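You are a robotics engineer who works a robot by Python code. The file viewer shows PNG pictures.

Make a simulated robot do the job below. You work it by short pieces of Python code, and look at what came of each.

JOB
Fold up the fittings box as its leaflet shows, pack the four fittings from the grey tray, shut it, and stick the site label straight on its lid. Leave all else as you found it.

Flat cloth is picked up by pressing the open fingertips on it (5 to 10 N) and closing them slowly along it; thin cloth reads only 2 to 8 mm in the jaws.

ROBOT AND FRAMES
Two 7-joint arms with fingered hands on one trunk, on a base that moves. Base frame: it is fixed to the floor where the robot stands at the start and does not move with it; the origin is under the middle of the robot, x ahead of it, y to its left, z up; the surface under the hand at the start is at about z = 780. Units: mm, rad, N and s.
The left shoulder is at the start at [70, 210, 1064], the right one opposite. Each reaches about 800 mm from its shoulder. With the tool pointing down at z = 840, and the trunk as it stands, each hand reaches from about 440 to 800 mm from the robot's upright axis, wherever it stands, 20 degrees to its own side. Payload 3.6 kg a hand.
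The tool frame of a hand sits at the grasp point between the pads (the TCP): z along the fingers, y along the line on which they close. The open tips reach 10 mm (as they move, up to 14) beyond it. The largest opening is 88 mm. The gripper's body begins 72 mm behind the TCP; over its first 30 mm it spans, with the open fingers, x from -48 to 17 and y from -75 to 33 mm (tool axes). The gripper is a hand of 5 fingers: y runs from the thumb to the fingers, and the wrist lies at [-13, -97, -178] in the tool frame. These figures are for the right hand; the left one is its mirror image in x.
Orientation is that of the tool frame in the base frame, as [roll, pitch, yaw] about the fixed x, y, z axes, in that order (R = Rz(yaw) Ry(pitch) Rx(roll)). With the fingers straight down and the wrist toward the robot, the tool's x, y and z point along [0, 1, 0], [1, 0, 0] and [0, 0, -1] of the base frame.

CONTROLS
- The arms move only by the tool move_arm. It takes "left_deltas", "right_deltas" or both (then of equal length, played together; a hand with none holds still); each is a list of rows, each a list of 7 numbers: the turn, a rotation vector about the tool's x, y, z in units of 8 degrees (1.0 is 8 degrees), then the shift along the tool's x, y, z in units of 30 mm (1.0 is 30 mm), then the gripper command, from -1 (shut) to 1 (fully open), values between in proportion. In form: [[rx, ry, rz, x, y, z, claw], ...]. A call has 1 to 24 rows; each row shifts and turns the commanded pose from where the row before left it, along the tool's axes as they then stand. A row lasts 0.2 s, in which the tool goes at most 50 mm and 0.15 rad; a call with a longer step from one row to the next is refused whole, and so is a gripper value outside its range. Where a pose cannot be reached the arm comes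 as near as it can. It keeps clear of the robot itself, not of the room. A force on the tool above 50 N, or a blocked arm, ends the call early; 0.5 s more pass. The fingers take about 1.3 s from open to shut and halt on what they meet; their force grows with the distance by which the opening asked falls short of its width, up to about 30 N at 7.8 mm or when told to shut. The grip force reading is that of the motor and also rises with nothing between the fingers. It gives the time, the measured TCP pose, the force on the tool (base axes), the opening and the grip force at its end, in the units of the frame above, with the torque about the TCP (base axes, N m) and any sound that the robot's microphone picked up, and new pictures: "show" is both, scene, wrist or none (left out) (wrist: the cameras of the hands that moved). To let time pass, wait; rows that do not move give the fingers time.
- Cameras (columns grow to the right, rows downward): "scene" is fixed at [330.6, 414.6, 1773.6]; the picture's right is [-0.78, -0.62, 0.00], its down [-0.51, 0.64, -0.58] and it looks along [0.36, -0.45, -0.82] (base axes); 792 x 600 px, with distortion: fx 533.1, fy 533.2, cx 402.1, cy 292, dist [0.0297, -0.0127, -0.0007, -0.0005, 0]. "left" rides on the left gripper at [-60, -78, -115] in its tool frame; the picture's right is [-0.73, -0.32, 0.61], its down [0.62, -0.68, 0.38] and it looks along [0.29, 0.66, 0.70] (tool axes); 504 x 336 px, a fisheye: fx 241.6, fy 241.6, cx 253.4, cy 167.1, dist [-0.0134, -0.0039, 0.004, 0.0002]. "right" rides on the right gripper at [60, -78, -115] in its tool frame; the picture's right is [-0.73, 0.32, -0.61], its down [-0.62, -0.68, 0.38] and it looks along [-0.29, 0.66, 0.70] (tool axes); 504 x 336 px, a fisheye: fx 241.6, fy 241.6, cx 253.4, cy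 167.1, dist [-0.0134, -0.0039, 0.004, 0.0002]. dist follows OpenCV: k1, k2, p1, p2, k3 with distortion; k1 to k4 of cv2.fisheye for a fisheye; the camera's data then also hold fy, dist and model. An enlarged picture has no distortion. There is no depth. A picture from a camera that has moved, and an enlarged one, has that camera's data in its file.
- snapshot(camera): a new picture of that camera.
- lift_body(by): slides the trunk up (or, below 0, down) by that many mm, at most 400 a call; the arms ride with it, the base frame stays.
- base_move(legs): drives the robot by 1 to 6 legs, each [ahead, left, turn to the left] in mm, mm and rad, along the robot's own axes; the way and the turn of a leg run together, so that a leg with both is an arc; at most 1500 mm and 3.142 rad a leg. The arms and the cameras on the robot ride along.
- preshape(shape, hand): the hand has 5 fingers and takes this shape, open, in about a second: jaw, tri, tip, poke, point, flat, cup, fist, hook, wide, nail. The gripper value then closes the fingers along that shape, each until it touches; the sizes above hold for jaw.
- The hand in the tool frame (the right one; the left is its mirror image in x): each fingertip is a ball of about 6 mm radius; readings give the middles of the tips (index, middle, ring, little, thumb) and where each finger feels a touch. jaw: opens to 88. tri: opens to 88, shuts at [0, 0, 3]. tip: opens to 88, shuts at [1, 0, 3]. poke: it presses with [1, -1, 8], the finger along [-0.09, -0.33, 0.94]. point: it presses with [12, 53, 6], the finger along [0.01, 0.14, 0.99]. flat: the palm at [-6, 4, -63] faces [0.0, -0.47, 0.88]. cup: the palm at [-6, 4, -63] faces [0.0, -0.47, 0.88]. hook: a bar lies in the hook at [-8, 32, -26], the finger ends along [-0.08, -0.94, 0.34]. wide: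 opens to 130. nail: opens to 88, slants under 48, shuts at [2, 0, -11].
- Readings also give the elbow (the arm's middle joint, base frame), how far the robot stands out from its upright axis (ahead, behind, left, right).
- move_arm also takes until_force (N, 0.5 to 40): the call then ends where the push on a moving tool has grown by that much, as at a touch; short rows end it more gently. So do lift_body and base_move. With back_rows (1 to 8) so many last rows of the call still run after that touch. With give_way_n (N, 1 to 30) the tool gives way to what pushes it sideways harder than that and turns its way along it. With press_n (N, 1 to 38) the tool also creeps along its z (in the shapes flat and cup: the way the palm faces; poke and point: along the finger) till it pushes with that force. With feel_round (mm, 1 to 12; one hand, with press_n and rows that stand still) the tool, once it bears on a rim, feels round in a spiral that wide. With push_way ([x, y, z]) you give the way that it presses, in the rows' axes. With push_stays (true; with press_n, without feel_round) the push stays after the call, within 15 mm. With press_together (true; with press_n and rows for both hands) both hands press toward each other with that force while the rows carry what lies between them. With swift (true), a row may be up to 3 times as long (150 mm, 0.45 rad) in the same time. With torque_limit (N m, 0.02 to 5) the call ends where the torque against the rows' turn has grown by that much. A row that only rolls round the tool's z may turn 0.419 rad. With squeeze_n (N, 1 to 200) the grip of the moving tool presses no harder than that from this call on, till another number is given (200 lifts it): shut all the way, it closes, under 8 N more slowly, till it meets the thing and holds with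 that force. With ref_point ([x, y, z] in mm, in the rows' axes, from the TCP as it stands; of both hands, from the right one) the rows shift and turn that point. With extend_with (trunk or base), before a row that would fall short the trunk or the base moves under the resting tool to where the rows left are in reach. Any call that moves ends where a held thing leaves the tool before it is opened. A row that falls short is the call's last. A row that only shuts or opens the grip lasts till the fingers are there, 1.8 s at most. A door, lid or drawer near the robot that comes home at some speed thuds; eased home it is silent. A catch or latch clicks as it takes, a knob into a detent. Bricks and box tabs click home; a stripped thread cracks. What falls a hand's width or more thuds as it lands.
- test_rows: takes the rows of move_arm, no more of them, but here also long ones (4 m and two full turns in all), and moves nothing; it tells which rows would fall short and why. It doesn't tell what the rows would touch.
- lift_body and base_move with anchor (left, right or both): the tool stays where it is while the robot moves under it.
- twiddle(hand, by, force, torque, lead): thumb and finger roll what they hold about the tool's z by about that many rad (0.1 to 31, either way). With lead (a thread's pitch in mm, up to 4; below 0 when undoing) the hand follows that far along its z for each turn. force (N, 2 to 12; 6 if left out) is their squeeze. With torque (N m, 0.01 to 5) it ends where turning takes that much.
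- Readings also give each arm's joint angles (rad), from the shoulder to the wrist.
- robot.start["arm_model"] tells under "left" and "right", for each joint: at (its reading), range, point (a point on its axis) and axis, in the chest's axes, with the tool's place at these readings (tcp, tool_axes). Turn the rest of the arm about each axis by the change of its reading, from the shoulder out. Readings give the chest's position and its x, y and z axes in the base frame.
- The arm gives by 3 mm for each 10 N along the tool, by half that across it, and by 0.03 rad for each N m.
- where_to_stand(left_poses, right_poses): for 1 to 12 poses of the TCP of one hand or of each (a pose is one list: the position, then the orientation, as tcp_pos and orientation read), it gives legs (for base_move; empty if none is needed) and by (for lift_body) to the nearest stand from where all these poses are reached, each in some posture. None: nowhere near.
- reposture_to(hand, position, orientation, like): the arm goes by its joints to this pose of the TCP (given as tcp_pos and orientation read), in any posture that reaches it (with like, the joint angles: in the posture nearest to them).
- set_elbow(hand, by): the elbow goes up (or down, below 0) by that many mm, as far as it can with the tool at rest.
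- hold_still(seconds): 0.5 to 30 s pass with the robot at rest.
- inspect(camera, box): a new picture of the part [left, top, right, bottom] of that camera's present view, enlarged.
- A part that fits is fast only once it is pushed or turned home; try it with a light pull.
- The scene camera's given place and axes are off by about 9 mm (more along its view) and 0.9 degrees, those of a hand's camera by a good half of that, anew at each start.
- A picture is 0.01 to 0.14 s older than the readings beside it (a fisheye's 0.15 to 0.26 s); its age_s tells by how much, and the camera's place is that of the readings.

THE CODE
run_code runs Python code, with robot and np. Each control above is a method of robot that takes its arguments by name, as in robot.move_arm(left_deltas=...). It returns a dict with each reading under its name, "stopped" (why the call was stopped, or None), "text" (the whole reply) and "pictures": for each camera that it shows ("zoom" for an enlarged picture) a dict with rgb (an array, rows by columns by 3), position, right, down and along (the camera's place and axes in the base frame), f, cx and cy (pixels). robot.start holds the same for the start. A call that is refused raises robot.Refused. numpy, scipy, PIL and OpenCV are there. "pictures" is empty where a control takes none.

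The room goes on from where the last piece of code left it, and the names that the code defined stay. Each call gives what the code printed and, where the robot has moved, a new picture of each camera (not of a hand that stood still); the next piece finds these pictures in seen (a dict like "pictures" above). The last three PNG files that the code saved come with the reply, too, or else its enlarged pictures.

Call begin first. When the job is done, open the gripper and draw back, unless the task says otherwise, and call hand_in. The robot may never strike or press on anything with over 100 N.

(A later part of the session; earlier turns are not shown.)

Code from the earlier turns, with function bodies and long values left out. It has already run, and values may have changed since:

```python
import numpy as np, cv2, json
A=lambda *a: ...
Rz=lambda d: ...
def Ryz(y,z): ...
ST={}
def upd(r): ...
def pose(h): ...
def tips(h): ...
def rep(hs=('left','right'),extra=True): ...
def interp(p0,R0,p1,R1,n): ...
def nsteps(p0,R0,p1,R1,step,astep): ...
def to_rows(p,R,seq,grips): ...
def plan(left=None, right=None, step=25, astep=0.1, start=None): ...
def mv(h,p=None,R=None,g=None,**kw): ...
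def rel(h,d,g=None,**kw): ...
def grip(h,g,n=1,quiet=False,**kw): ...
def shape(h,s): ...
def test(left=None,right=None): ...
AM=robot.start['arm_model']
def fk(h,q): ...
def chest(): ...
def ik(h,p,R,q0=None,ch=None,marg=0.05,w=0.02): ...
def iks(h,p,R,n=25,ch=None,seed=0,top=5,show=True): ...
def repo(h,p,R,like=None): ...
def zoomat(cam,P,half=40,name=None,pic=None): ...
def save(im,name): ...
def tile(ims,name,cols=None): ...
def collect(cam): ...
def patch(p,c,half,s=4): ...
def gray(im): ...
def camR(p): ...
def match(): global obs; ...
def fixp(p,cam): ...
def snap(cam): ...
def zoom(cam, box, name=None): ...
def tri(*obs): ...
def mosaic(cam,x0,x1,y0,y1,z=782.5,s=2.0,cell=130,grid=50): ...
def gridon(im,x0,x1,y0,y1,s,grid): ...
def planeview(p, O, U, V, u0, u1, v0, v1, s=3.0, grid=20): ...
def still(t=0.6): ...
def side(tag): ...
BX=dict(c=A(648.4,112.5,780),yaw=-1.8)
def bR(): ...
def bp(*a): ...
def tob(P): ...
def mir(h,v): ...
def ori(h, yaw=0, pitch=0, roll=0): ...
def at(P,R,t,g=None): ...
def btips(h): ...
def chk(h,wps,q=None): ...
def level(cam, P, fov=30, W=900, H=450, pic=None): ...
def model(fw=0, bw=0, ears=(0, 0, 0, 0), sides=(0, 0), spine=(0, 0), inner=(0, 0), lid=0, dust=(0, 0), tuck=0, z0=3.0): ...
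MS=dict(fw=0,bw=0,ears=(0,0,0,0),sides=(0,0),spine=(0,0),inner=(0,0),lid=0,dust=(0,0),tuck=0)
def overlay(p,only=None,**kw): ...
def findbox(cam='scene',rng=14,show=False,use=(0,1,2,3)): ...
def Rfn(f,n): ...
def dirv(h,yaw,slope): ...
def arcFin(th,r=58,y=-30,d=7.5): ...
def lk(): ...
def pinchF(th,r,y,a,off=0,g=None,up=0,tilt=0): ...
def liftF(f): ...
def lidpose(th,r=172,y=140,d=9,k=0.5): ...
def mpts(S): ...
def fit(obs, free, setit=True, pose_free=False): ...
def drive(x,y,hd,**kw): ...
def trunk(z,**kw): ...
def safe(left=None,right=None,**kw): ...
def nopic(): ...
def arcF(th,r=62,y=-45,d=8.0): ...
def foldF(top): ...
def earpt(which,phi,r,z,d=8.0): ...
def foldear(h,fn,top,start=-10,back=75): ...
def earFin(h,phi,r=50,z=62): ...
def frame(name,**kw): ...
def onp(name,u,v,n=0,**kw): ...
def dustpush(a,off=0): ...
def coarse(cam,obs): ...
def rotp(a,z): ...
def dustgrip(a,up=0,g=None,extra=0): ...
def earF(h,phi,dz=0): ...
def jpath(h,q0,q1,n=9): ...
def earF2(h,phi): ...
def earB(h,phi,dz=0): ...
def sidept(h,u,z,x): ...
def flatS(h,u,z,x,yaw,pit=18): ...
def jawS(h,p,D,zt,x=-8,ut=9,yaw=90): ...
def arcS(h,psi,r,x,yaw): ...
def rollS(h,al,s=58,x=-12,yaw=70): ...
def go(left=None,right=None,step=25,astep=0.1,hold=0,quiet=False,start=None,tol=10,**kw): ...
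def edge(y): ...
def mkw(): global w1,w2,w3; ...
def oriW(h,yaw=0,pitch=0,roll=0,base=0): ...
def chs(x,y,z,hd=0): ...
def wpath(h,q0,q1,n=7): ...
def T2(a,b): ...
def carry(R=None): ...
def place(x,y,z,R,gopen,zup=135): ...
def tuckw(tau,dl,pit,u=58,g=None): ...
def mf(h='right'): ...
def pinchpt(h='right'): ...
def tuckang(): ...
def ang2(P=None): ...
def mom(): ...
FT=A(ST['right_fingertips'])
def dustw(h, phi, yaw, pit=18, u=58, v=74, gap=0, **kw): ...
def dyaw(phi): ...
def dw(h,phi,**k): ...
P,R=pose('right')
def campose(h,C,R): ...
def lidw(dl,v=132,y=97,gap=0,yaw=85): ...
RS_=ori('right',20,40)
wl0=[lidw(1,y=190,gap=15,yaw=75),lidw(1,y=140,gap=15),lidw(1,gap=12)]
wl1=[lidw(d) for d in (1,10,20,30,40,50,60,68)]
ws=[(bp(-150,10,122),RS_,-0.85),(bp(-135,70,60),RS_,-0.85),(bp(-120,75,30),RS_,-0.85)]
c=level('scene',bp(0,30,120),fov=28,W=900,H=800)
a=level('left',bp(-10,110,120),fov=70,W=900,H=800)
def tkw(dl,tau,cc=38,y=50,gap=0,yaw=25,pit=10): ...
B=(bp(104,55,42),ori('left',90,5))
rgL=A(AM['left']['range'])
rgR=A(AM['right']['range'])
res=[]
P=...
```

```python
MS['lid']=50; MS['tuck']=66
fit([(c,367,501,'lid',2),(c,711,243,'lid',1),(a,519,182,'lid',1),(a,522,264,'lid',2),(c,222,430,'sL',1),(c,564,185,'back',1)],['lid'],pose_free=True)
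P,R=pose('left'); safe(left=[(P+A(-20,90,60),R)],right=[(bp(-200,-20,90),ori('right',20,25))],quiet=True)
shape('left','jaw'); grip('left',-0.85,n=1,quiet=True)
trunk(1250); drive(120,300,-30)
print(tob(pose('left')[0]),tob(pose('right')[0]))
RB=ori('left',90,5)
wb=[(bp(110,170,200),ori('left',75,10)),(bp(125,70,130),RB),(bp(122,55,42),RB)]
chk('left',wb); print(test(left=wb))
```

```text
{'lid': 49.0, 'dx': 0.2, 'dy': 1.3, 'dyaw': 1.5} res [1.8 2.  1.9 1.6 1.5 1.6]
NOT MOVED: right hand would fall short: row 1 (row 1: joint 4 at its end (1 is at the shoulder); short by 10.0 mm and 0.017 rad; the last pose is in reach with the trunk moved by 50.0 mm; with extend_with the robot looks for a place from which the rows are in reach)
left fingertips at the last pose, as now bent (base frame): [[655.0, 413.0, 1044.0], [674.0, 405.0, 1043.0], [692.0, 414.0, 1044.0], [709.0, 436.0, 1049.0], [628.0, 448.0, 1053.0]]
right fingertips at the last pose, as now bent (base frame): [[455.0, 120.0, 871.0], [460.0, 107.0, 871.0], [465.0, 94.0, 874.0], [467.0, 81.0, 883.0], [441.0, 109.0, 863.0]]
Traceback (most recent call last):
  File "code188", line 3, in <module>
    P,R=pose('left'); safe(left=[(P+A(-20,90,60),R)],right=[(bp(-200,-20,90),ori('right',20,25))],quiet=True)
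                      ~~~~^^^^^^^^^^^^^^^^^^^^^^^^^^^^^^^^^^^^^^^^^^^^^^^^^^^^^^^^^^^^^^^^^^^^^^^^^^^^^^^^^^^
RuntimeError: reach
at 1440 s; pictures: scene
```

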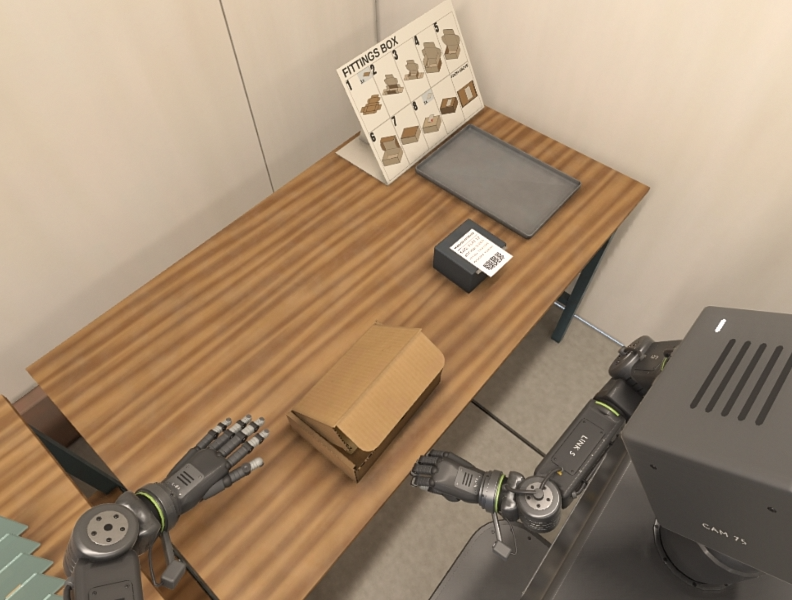

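```python
P,R=pose('left'); safe(left=[(P+A(-20,90,60),R)],quiet=True)
shape('left','jaw'); grip('left',-0.85,n=1,quiet=True)
trunk(1250); drive(120,300,-30)
print(tob(pose('left')[0]),tob(pose('right')[0]))
RB=ori('left',90,5)
wb=[(bp(110,170,200),ori('left',75,10)),(bp(125,70,130),RB),(bp(122,55,42),RB)]
chk('left',wb); print(test(left=wb))
still(0.5)
c=level('scene',bp(0,0,100),fov=24,W=900,H=800); a=level('right',bp(-60,0,100),fov=80,W=900,H=800)
tile([overlay(c),overlay(a)],'o.png')
```

```text
chest [153.9, 192.9, 1251.0] None
base [122.5, 297.7, -0.507] None
[ 64.58 171.23 273.6 ] [-237.81   13.54   89.1 ]
[1.27, 1.22, -1.55, 1.59, 1.99, -0.61, -0.73] err 0.0 0.0 marg 0.8 elb [ 532.  633. 1213.] wr [ 732.  433. 1138.]
[1.2, 0.77, -1.5, 1.1, 2.07, -0.79, -1.06] err 0.0 0.0 marg 0.62 elb [ 577.  510. 1166.] wr [ 782.  320. 1079.]
[1.04, 0.57, -1.43, 0.77, 2.15, -0.77, -1.31] err 0.0 0.0 marg 0.64 elb [ 563.  458. 1116.] wr [779. 305. 991.]
every row is in reach
left fingertips at the last pose, as now bent (base frame): [[764.0, 184.0, 819.0], [778.0, 184.0, 819.0], [792.0, 184.0, 823.0], [805.0, 183.0, 833.0], [769.0, 203.0, 818.0]]
at 1449 s; pictures: scene, right, left, o.png
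```

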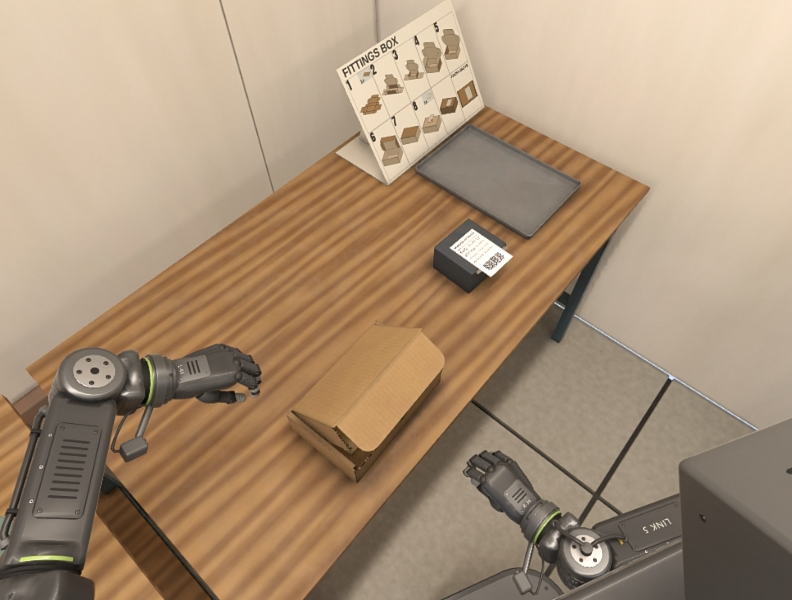

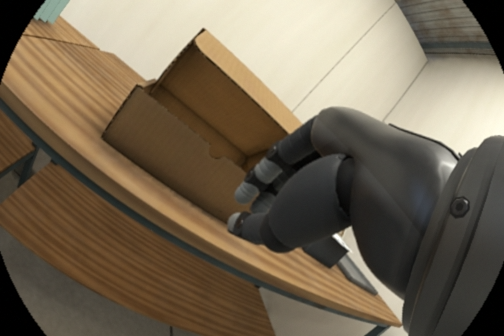

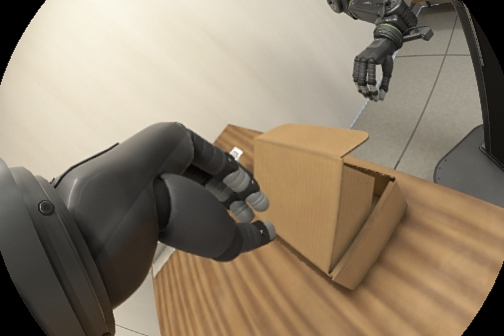

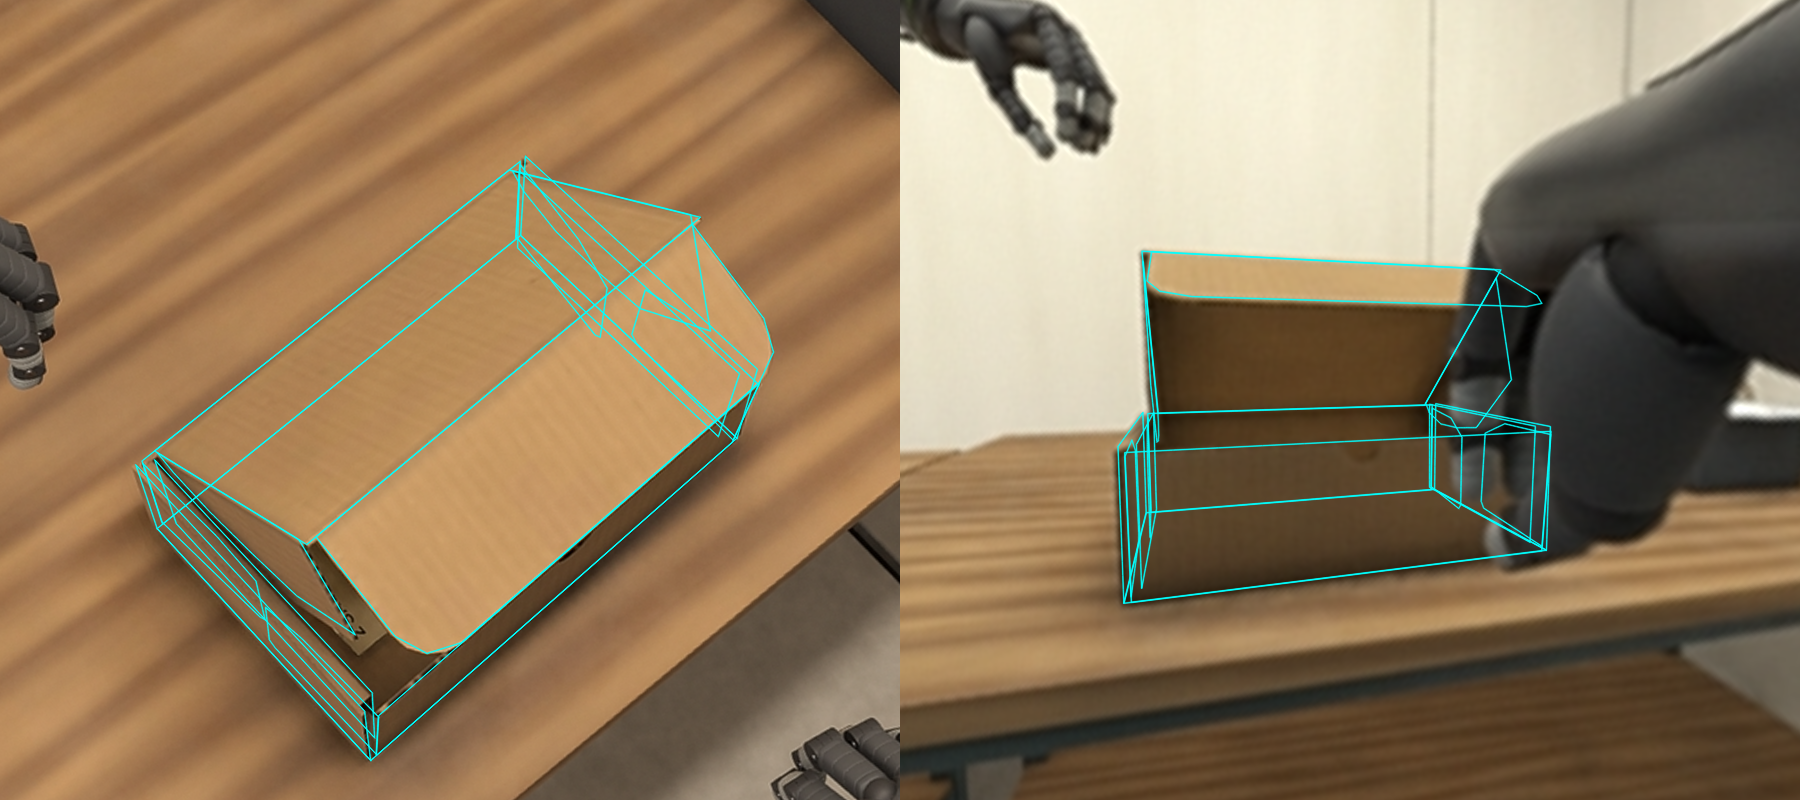

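```python
MS['fw']=88
go(left=wb,step=15,quiet=True)
go(left=[(bp(102,55,42),RB)],step=2,until_force=0.9)
print(tob(pose('left')[0]))
safe(right=[(bp(-230,-20,150),ori('right',20,15))],quiet=True)
shape('right','flat')
w0=[tkw(49,66,cc=110,gap=35,y=45),tkw(49,66,cc=58,gap=12,y=45)]
chk('right',w0); safe(right=w0,step=12)
still(0.6)
def side(**kw):
    c=level('scene',bp(-20,40,100),fov=22,W=800,H=800); a=level('left',bp(-50,90,110),fov=75,W=900,H=800)
    tile([overlay(c,['lid','tuck','front'],**kw),overlay(a,['lid','tuck','front'],**kw)],'o.png'); return c,a
c,a=side()
```

```text
L p[747.7, 192.7, 821.4] o[3.054, 0.001, 0.022] F[0.5, 0.1, 0.9] w5.6 gf0.1
  > left joints allow a turn about the tool's z of: [0.349, -0.349]
[100.79  55.16  41.4 ]
[0.88, 0.73, -1.58, 2.38, 0.3, -1.0, 0.83] err 0.0 0.0 marg 0.14 elb [ 160. -171. 1092.] wr [ 305.   83. 1085.]
[0.96, 0.62, -1.55, 2.2, 0.43, -0.94, 0.78] err 0.0 0.0 marg 0.32 elb [ 199. -159. 1098.] wr [ 362.   84. 1087.]
R p[471.0, 152.4, 929.5] o[2.968, 0.002, 2.024] F[-0.6, 0.6, 1.1] w0.0 gf0.1
  > right joints allow a turn about the tool's z of: [0.524, -0.698]
at 1462 s; pictures: scene, right, left, o.png
```

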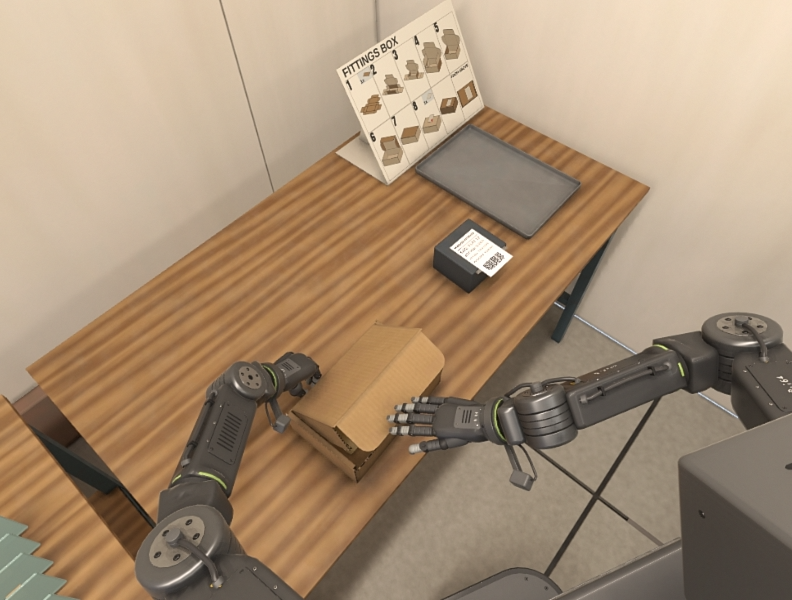

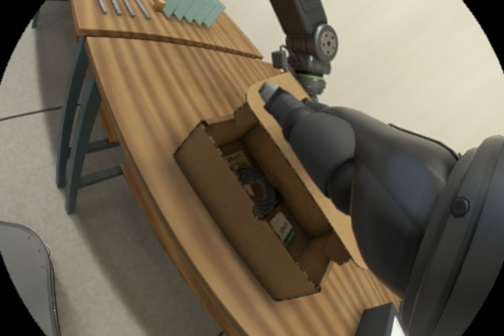

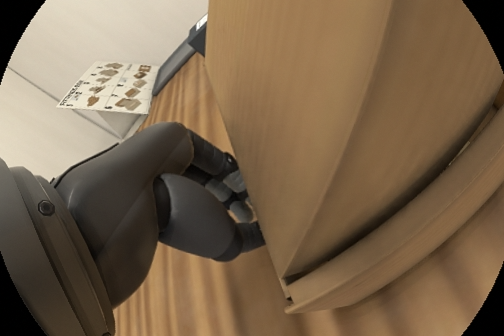

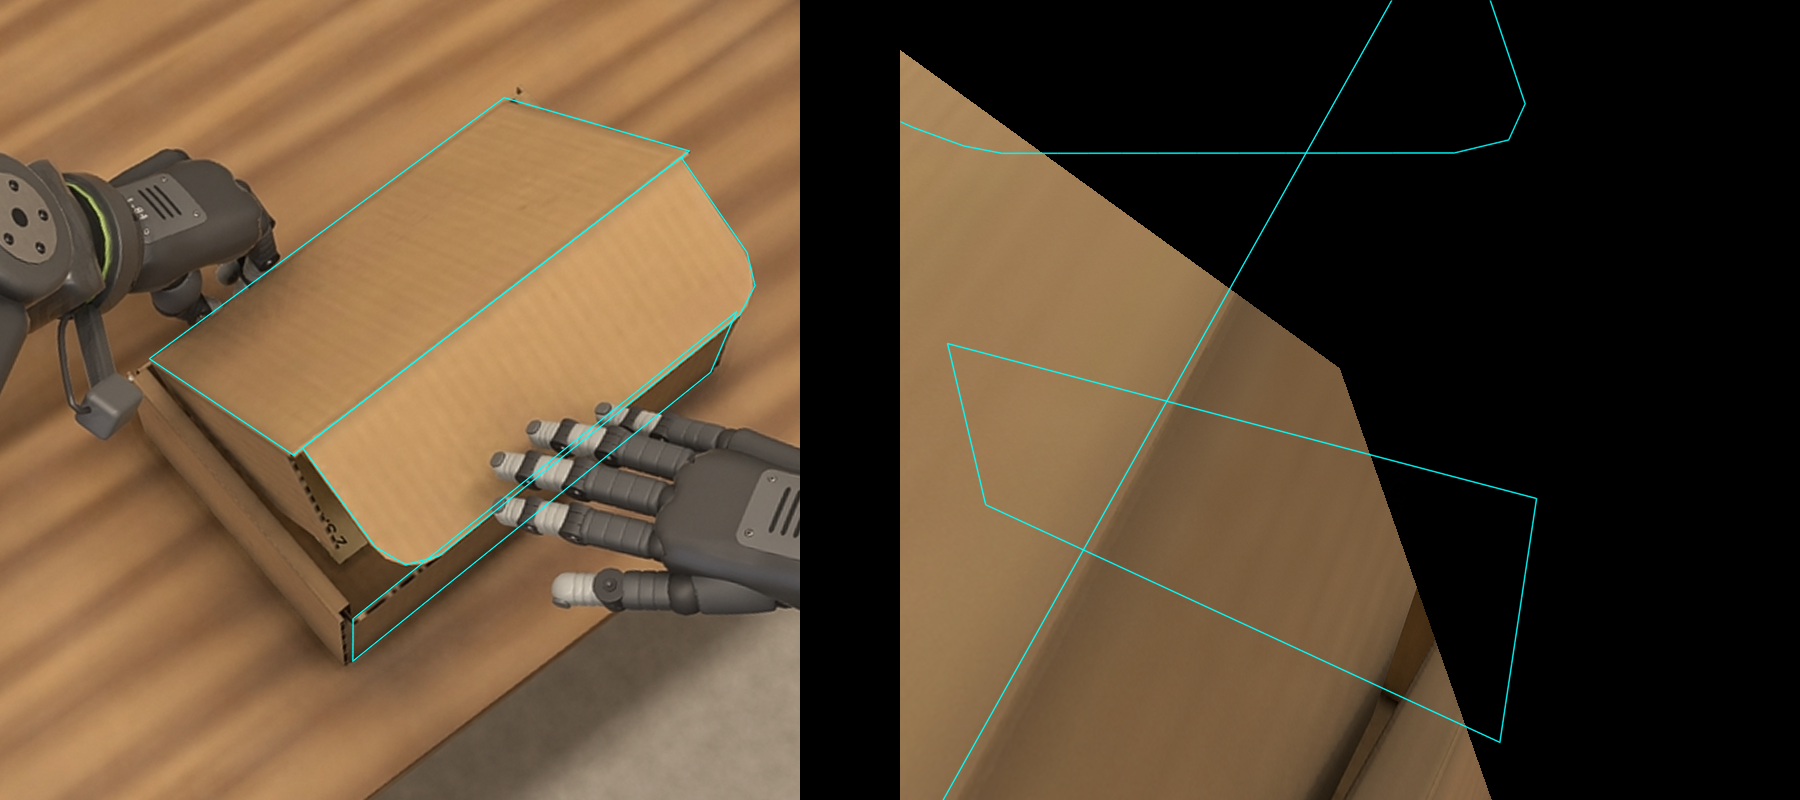

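```python
RT=ori('right',25,10)
def fw(x,z,y=45): return at(bp(x,y,z),RT,FT[1])
def side(**kw):
    c=level('scene',bp(-30,50,100),fov=20,W=850,H=800); a=level('right',bp(-70,60,95),fov=60,W=950,H=800)
    tile([overlay(c,['lid','tuck','front'],**kw),overlay(a,['lid','tuck','front'],**kw)],'o.png'); return c,a
for x,z in [(-93,165),(-90,156),(-86,147),(-82,139)]:
    go(right=[fw(x,z)],step=3,until_force=9,quiet=True); print(x,z,mf(),np.round(ST['left_mean force'],2),ST['right_touch'][:3],btips('right')[1])
c,a=side(lid=59,tuck=80)
```

```text
-93 165 [ 0.22 -0.02  0.15] [ 0.34  0.15 -0.27] [None, None, [-26.7, 26.0, -5.1]] [-91.8  43.8 167.1]
-90 156 [-0.62 -0.32  0.42] [ 0.15 -0.12  0.11] [None, [-10.3, 90.6, -12.1], None] [-90.2  48.6 161.5]
-86 147 [-1.3   0.34  0.82] [-0.06  0.31 -0.1 ] [None, [-11.2, 93.0, -12.0], None] [-82.4  44.8 150.2]
-82 139 [-1.15  0.53  0.88] [0.41 0.31 0.24] [None, [-10.6, 90.9, -12.1], None] [-80.6  45.5 143.6]
at 1470 s; pictures: scene, right, o.png
```

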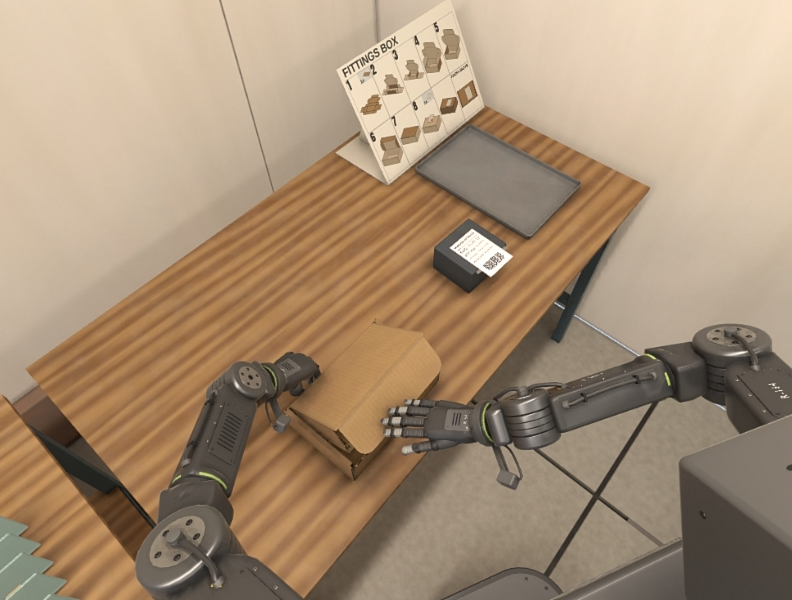

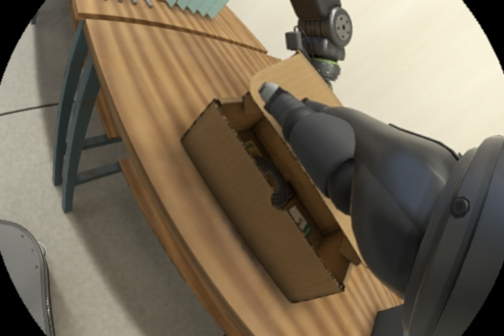

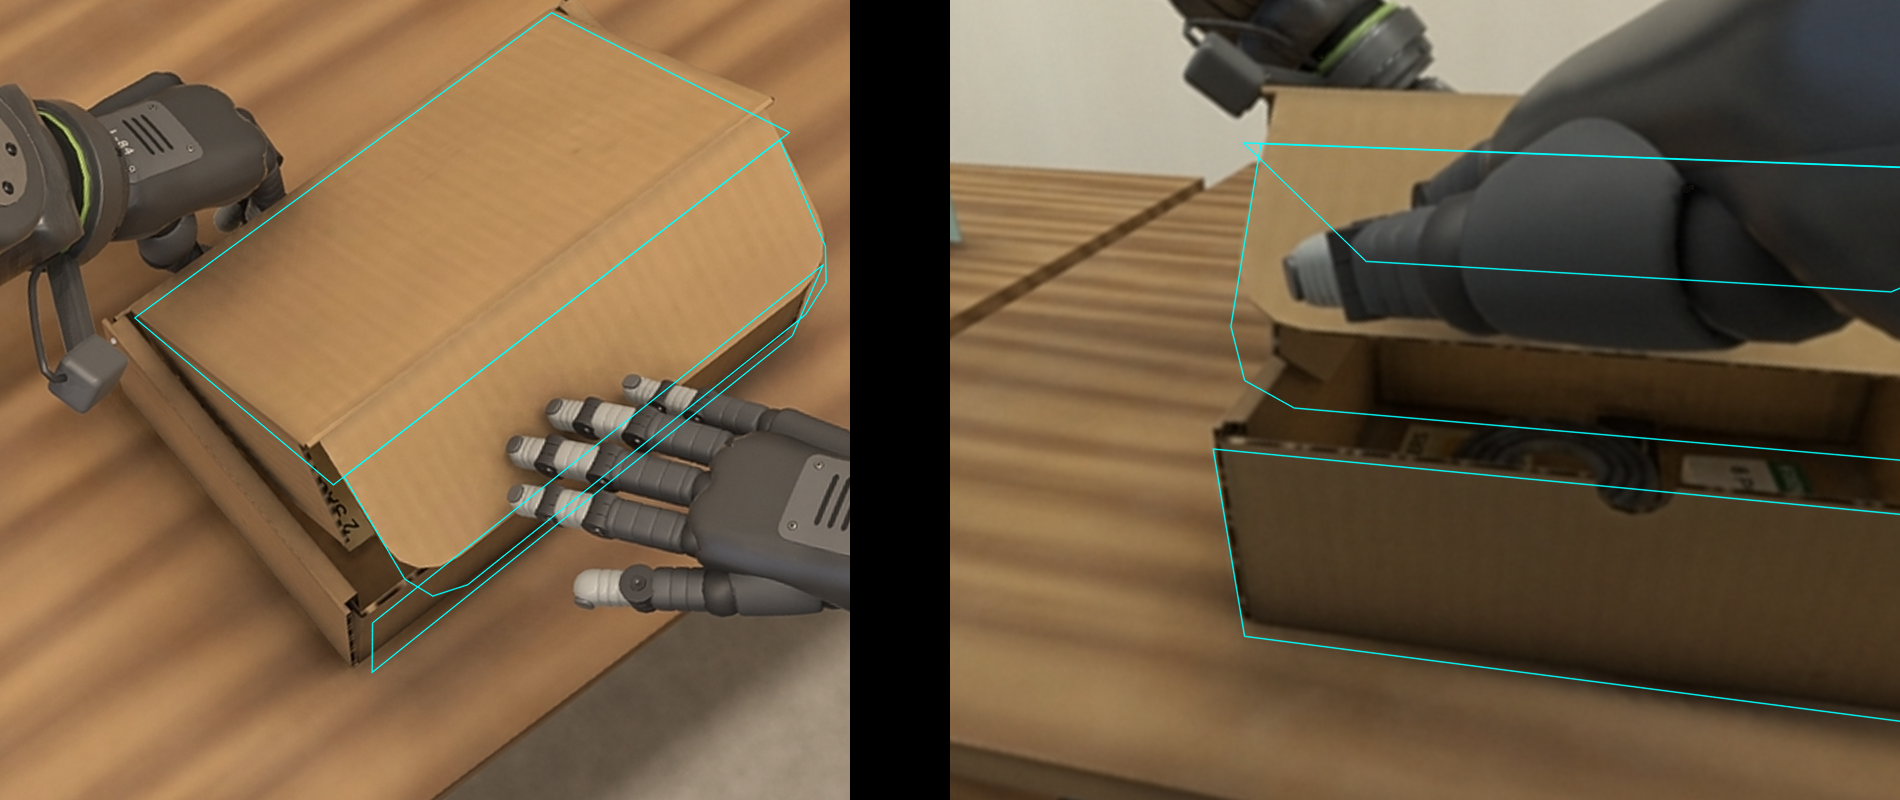

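```python
MS['lid']=54; MS['tuck']=74
fit([(c,307,447,'lid',2),(c,773,99,'lid',1),(c,363,614,'front',1),(c,106,323,'sL',1),(c,441,565,'tuck',4),(a,1263-950,88,'lid',2),(a,1226-950,436,'front',1),(a,1310-950,330,'tuck',4),(c,561,6,'back',1)],['lid','tuck','fw'],pose_free=True)
print(btips('right')[1],btips('left'),BX)
def cc_():
    o,F=frame('tuck'); return np.round((tips('right')[1]-o)@F,1)
print(cc_())
tile([overlay(c,['lid','tuck','front']),overlay(a,['lid','tuck','front'])],'o.png')
```

```text
{'lid': 53.4, 'tuck': 83.3, 'fw': 89.2, 'dx': 3.2, 'dy': 0.1, 'dyaw': -0.6} res [0.3 0.4 1.2 0.6 5.  2.8 2.4 3.5 3.2]
[-84.2  44.6 143.6] [[ 91.8  46.8  39.7]
 [105.8  47.3  39.8]
 [119.2  46.9  41.1]
 [132.9  45.7  52.3]
 [ 96.8  66.   37.6]] {'c': array([651.08, 135.81, 780.  ]), 'yaw': np.float64(0.3959515086369779)}
[48.9 44.6 -7.5]
at 1470 s; pictures: o.png
```

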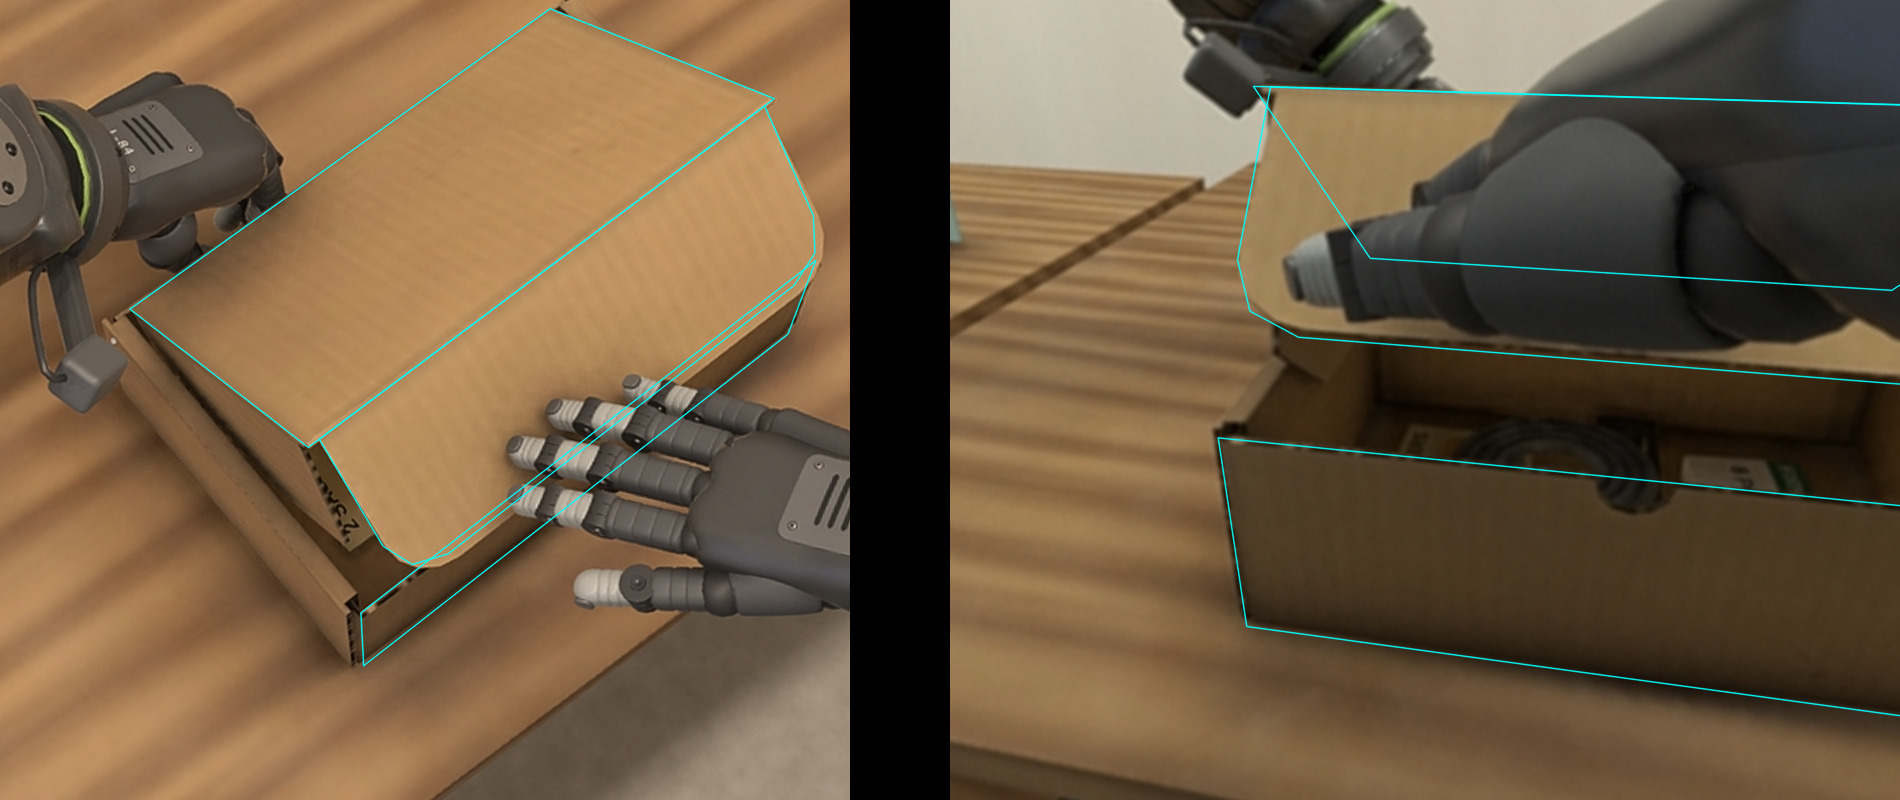

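```python
for x,z in [(-80,133),(-75,127),(-70,122)]:
    go(right=[fw(x,z)],step=3,until_force=9,quiet=True); print(x,z,mf(),np.round(ST['left_mean force'],2),ST['left_touch'],btips('right')[1])
c,a=side(lid=57,tuck=103)
```

```text
-80 133 [-2.37 -0.69  1.26] [ 2.46 -0.25  0.04] [[-14.4, 24.1, -32.8], None, None, None, None] [-76.7  46.1 137.1]
-75 127 [-2.93 -0.23  1.27] [ 2.76 -0.08 -0.05] [[-13.6, 23.8, -33.3], None, None, None, None] [-74.6  46.1 130.8]
-70 122 [-3.49 -0.79  2.19] [ 2.6  -0.14 -0.29] [[-12.4, 24.3, -33.1], None, None, None, None] [-67.8  46.5 119.8]
at 1476 s; pictures: scene, right, o.png
```

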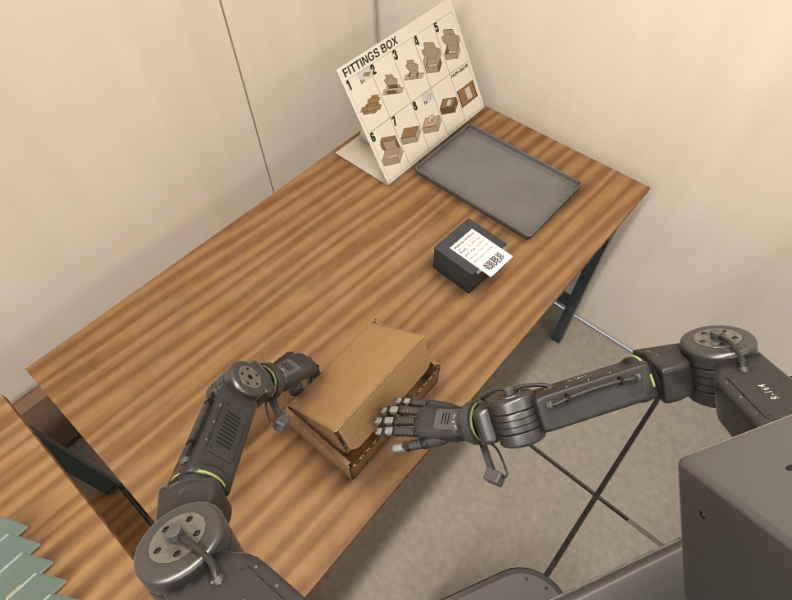

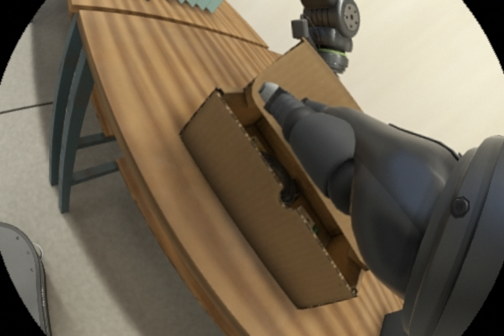

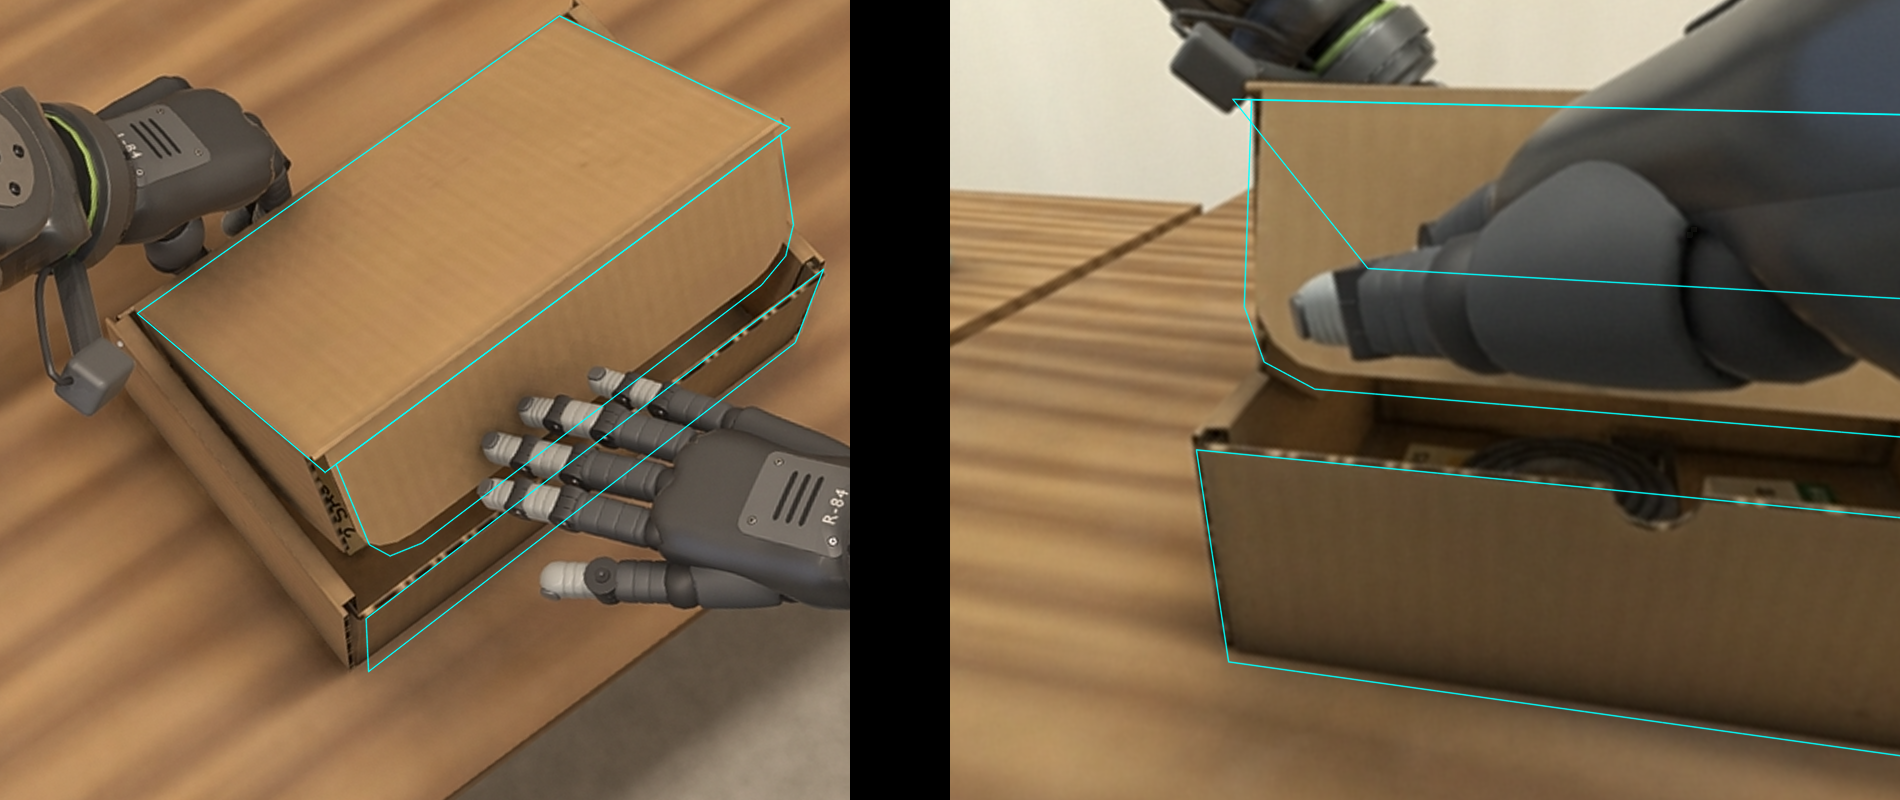

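```python
for x,z in [(-74,116),(-77,108),(-79,99),(-79.5,91)]:
    go(right=[fw(x,z)],step=2.5,until_force=5,quiet=True); print(x,z,mf(),np.round(ST['left_mean force'],2),ST['right_touch'][:3],btips('right')[:3].tolist())
c,a=side(lid=68,tuck=103)
```

```text
-74 116 [-2.18  0.8   0.94] [ 2.2  -0.26  0.52] [None, None, [-30.3, 87.2, -18.1]] [[-87.9, 58.8, 122.6], [-72.7, 44.8, 115.5], [-71.0, 26.3, 120.9]]
-77 108 [-2.85  0.23  1.37] [ 2.34 -0.06  0.06] [None, None, [-30.9, 88.7, -19.9]] [[-91.1, 59.2, 113.8], [-75.9, 45.2, 106.7], [-73.2, 25.1, 112.9]]
-79 99 [-1.89 -0.41  1.4 ] [ 2.52 -0.07  0.16] [None, None, [-31.9, 87.5, -20.2]] [[-93.4, 59.5, 107.0], [-78.2, 45.4, 99.9], [-75.5, 25.4, 106.1]]
-79.5 91 [-1.69  0.21  1.19] [2.54 0.11 0.17] [None, [-11.5, 93.6, -14.5], [-31.7, 85.2, -15.4]] [[-93.5, 59.5, 97.1], [-78.7, 44.8, 91.7], [-78.7, 25.2, 92.4]]
at 1484 s; pictures: scene, right, o.png
```

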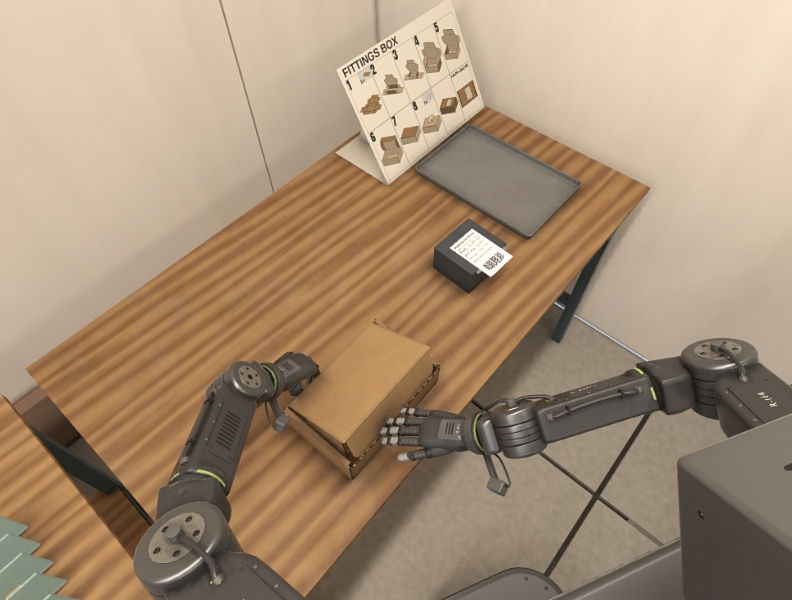

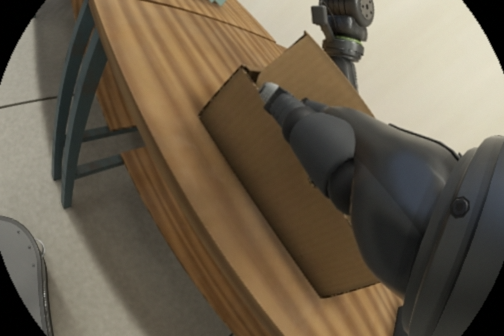

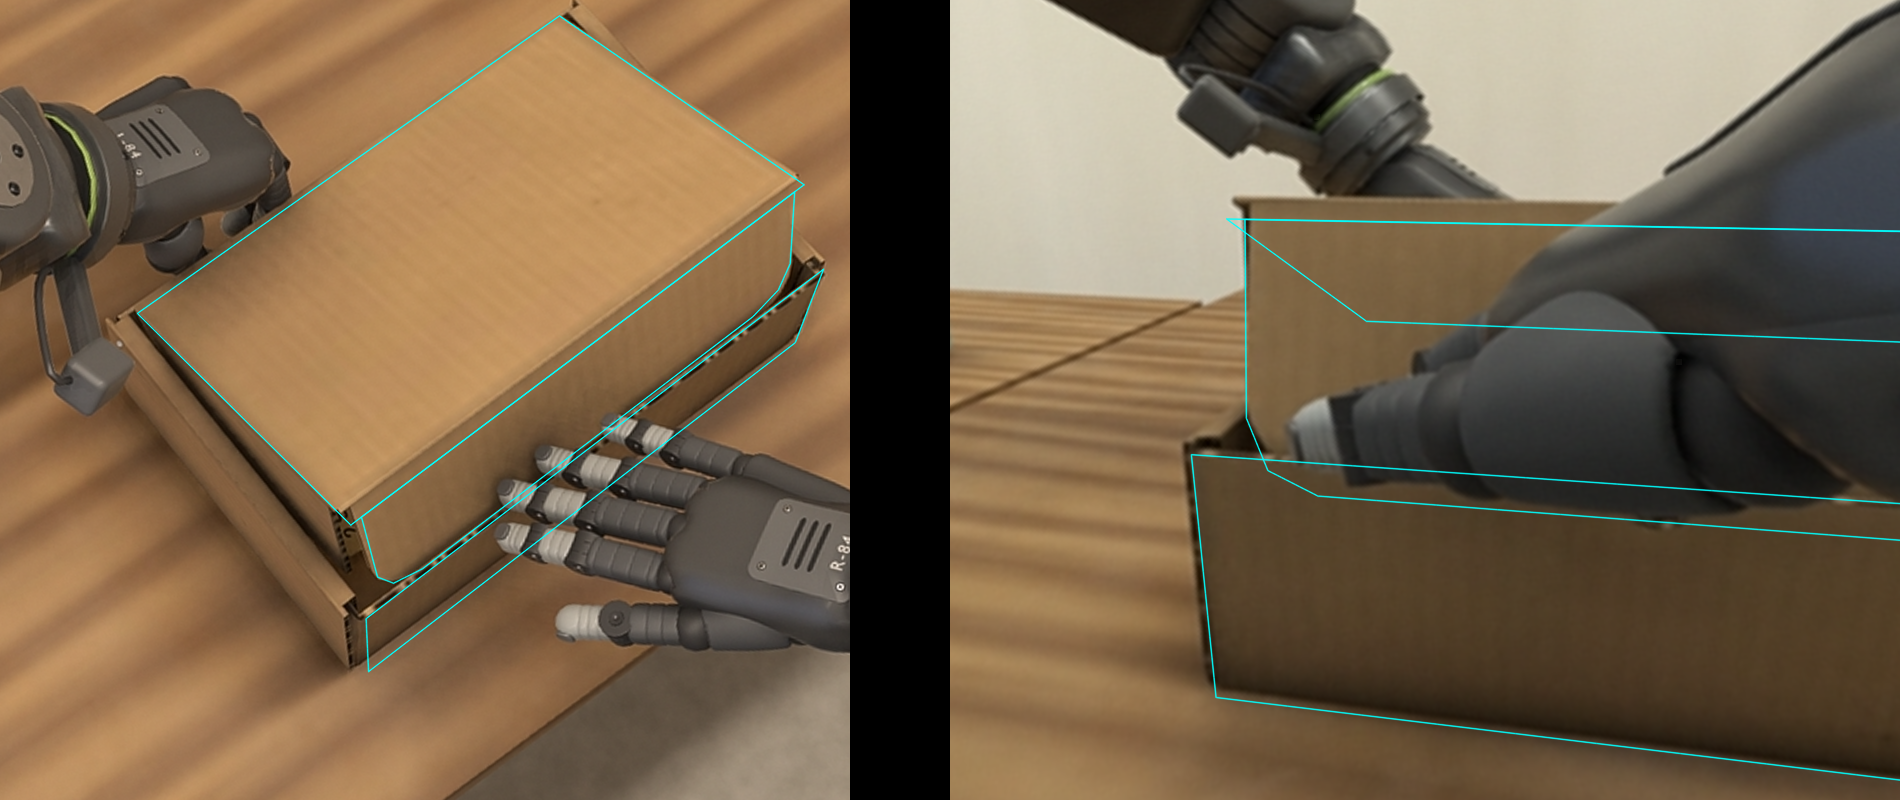

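```python
for x,z in [(-79.5,87.5),(-82,87),(-84.5,86.5)]:
    go(right=[fw(x,z)],step=1.5,until_force=4,quiet=True); print(x,z,mf(),np.round(ST['left_mean force'],2),ST['right_touch'][:3],btips('right')[:3].tolist())
c,a=side(lid=68,tuck=100)
```

```text
-79.5 87.5 [-1.68 -0.4   0.81] [ 2.16 -0.44  0.36] [None, None, [-29.5, 87.8, -19.8]] [[-94.1, 59.3, 94.4], [-79.1, 45.4, 87.8], [-76.7, 26.4, 94.8]]
-82 87 [-0.89 -0.29  0.43] [ 1.53  0.32 -0.04] [None, None, [-31.0, 86.9, -18.9]] [[-96.5, 60.6, 92.4], [-81.6, 46.7, 85.8], [-81.0, 26.9, 89.8]]
-84.5 86.5 [-1.05  0.37  0.97] [ 1.67 -0.34 -0.16] [None, None, [-31.1, 87.0, -19.1]] [[-99.4, 57.6, 93.5], [-85.2, 43.1, 84.6], [-82.2, 23.8, 92.6]]
at 1489 s; pictures: scene, right, o.png
```

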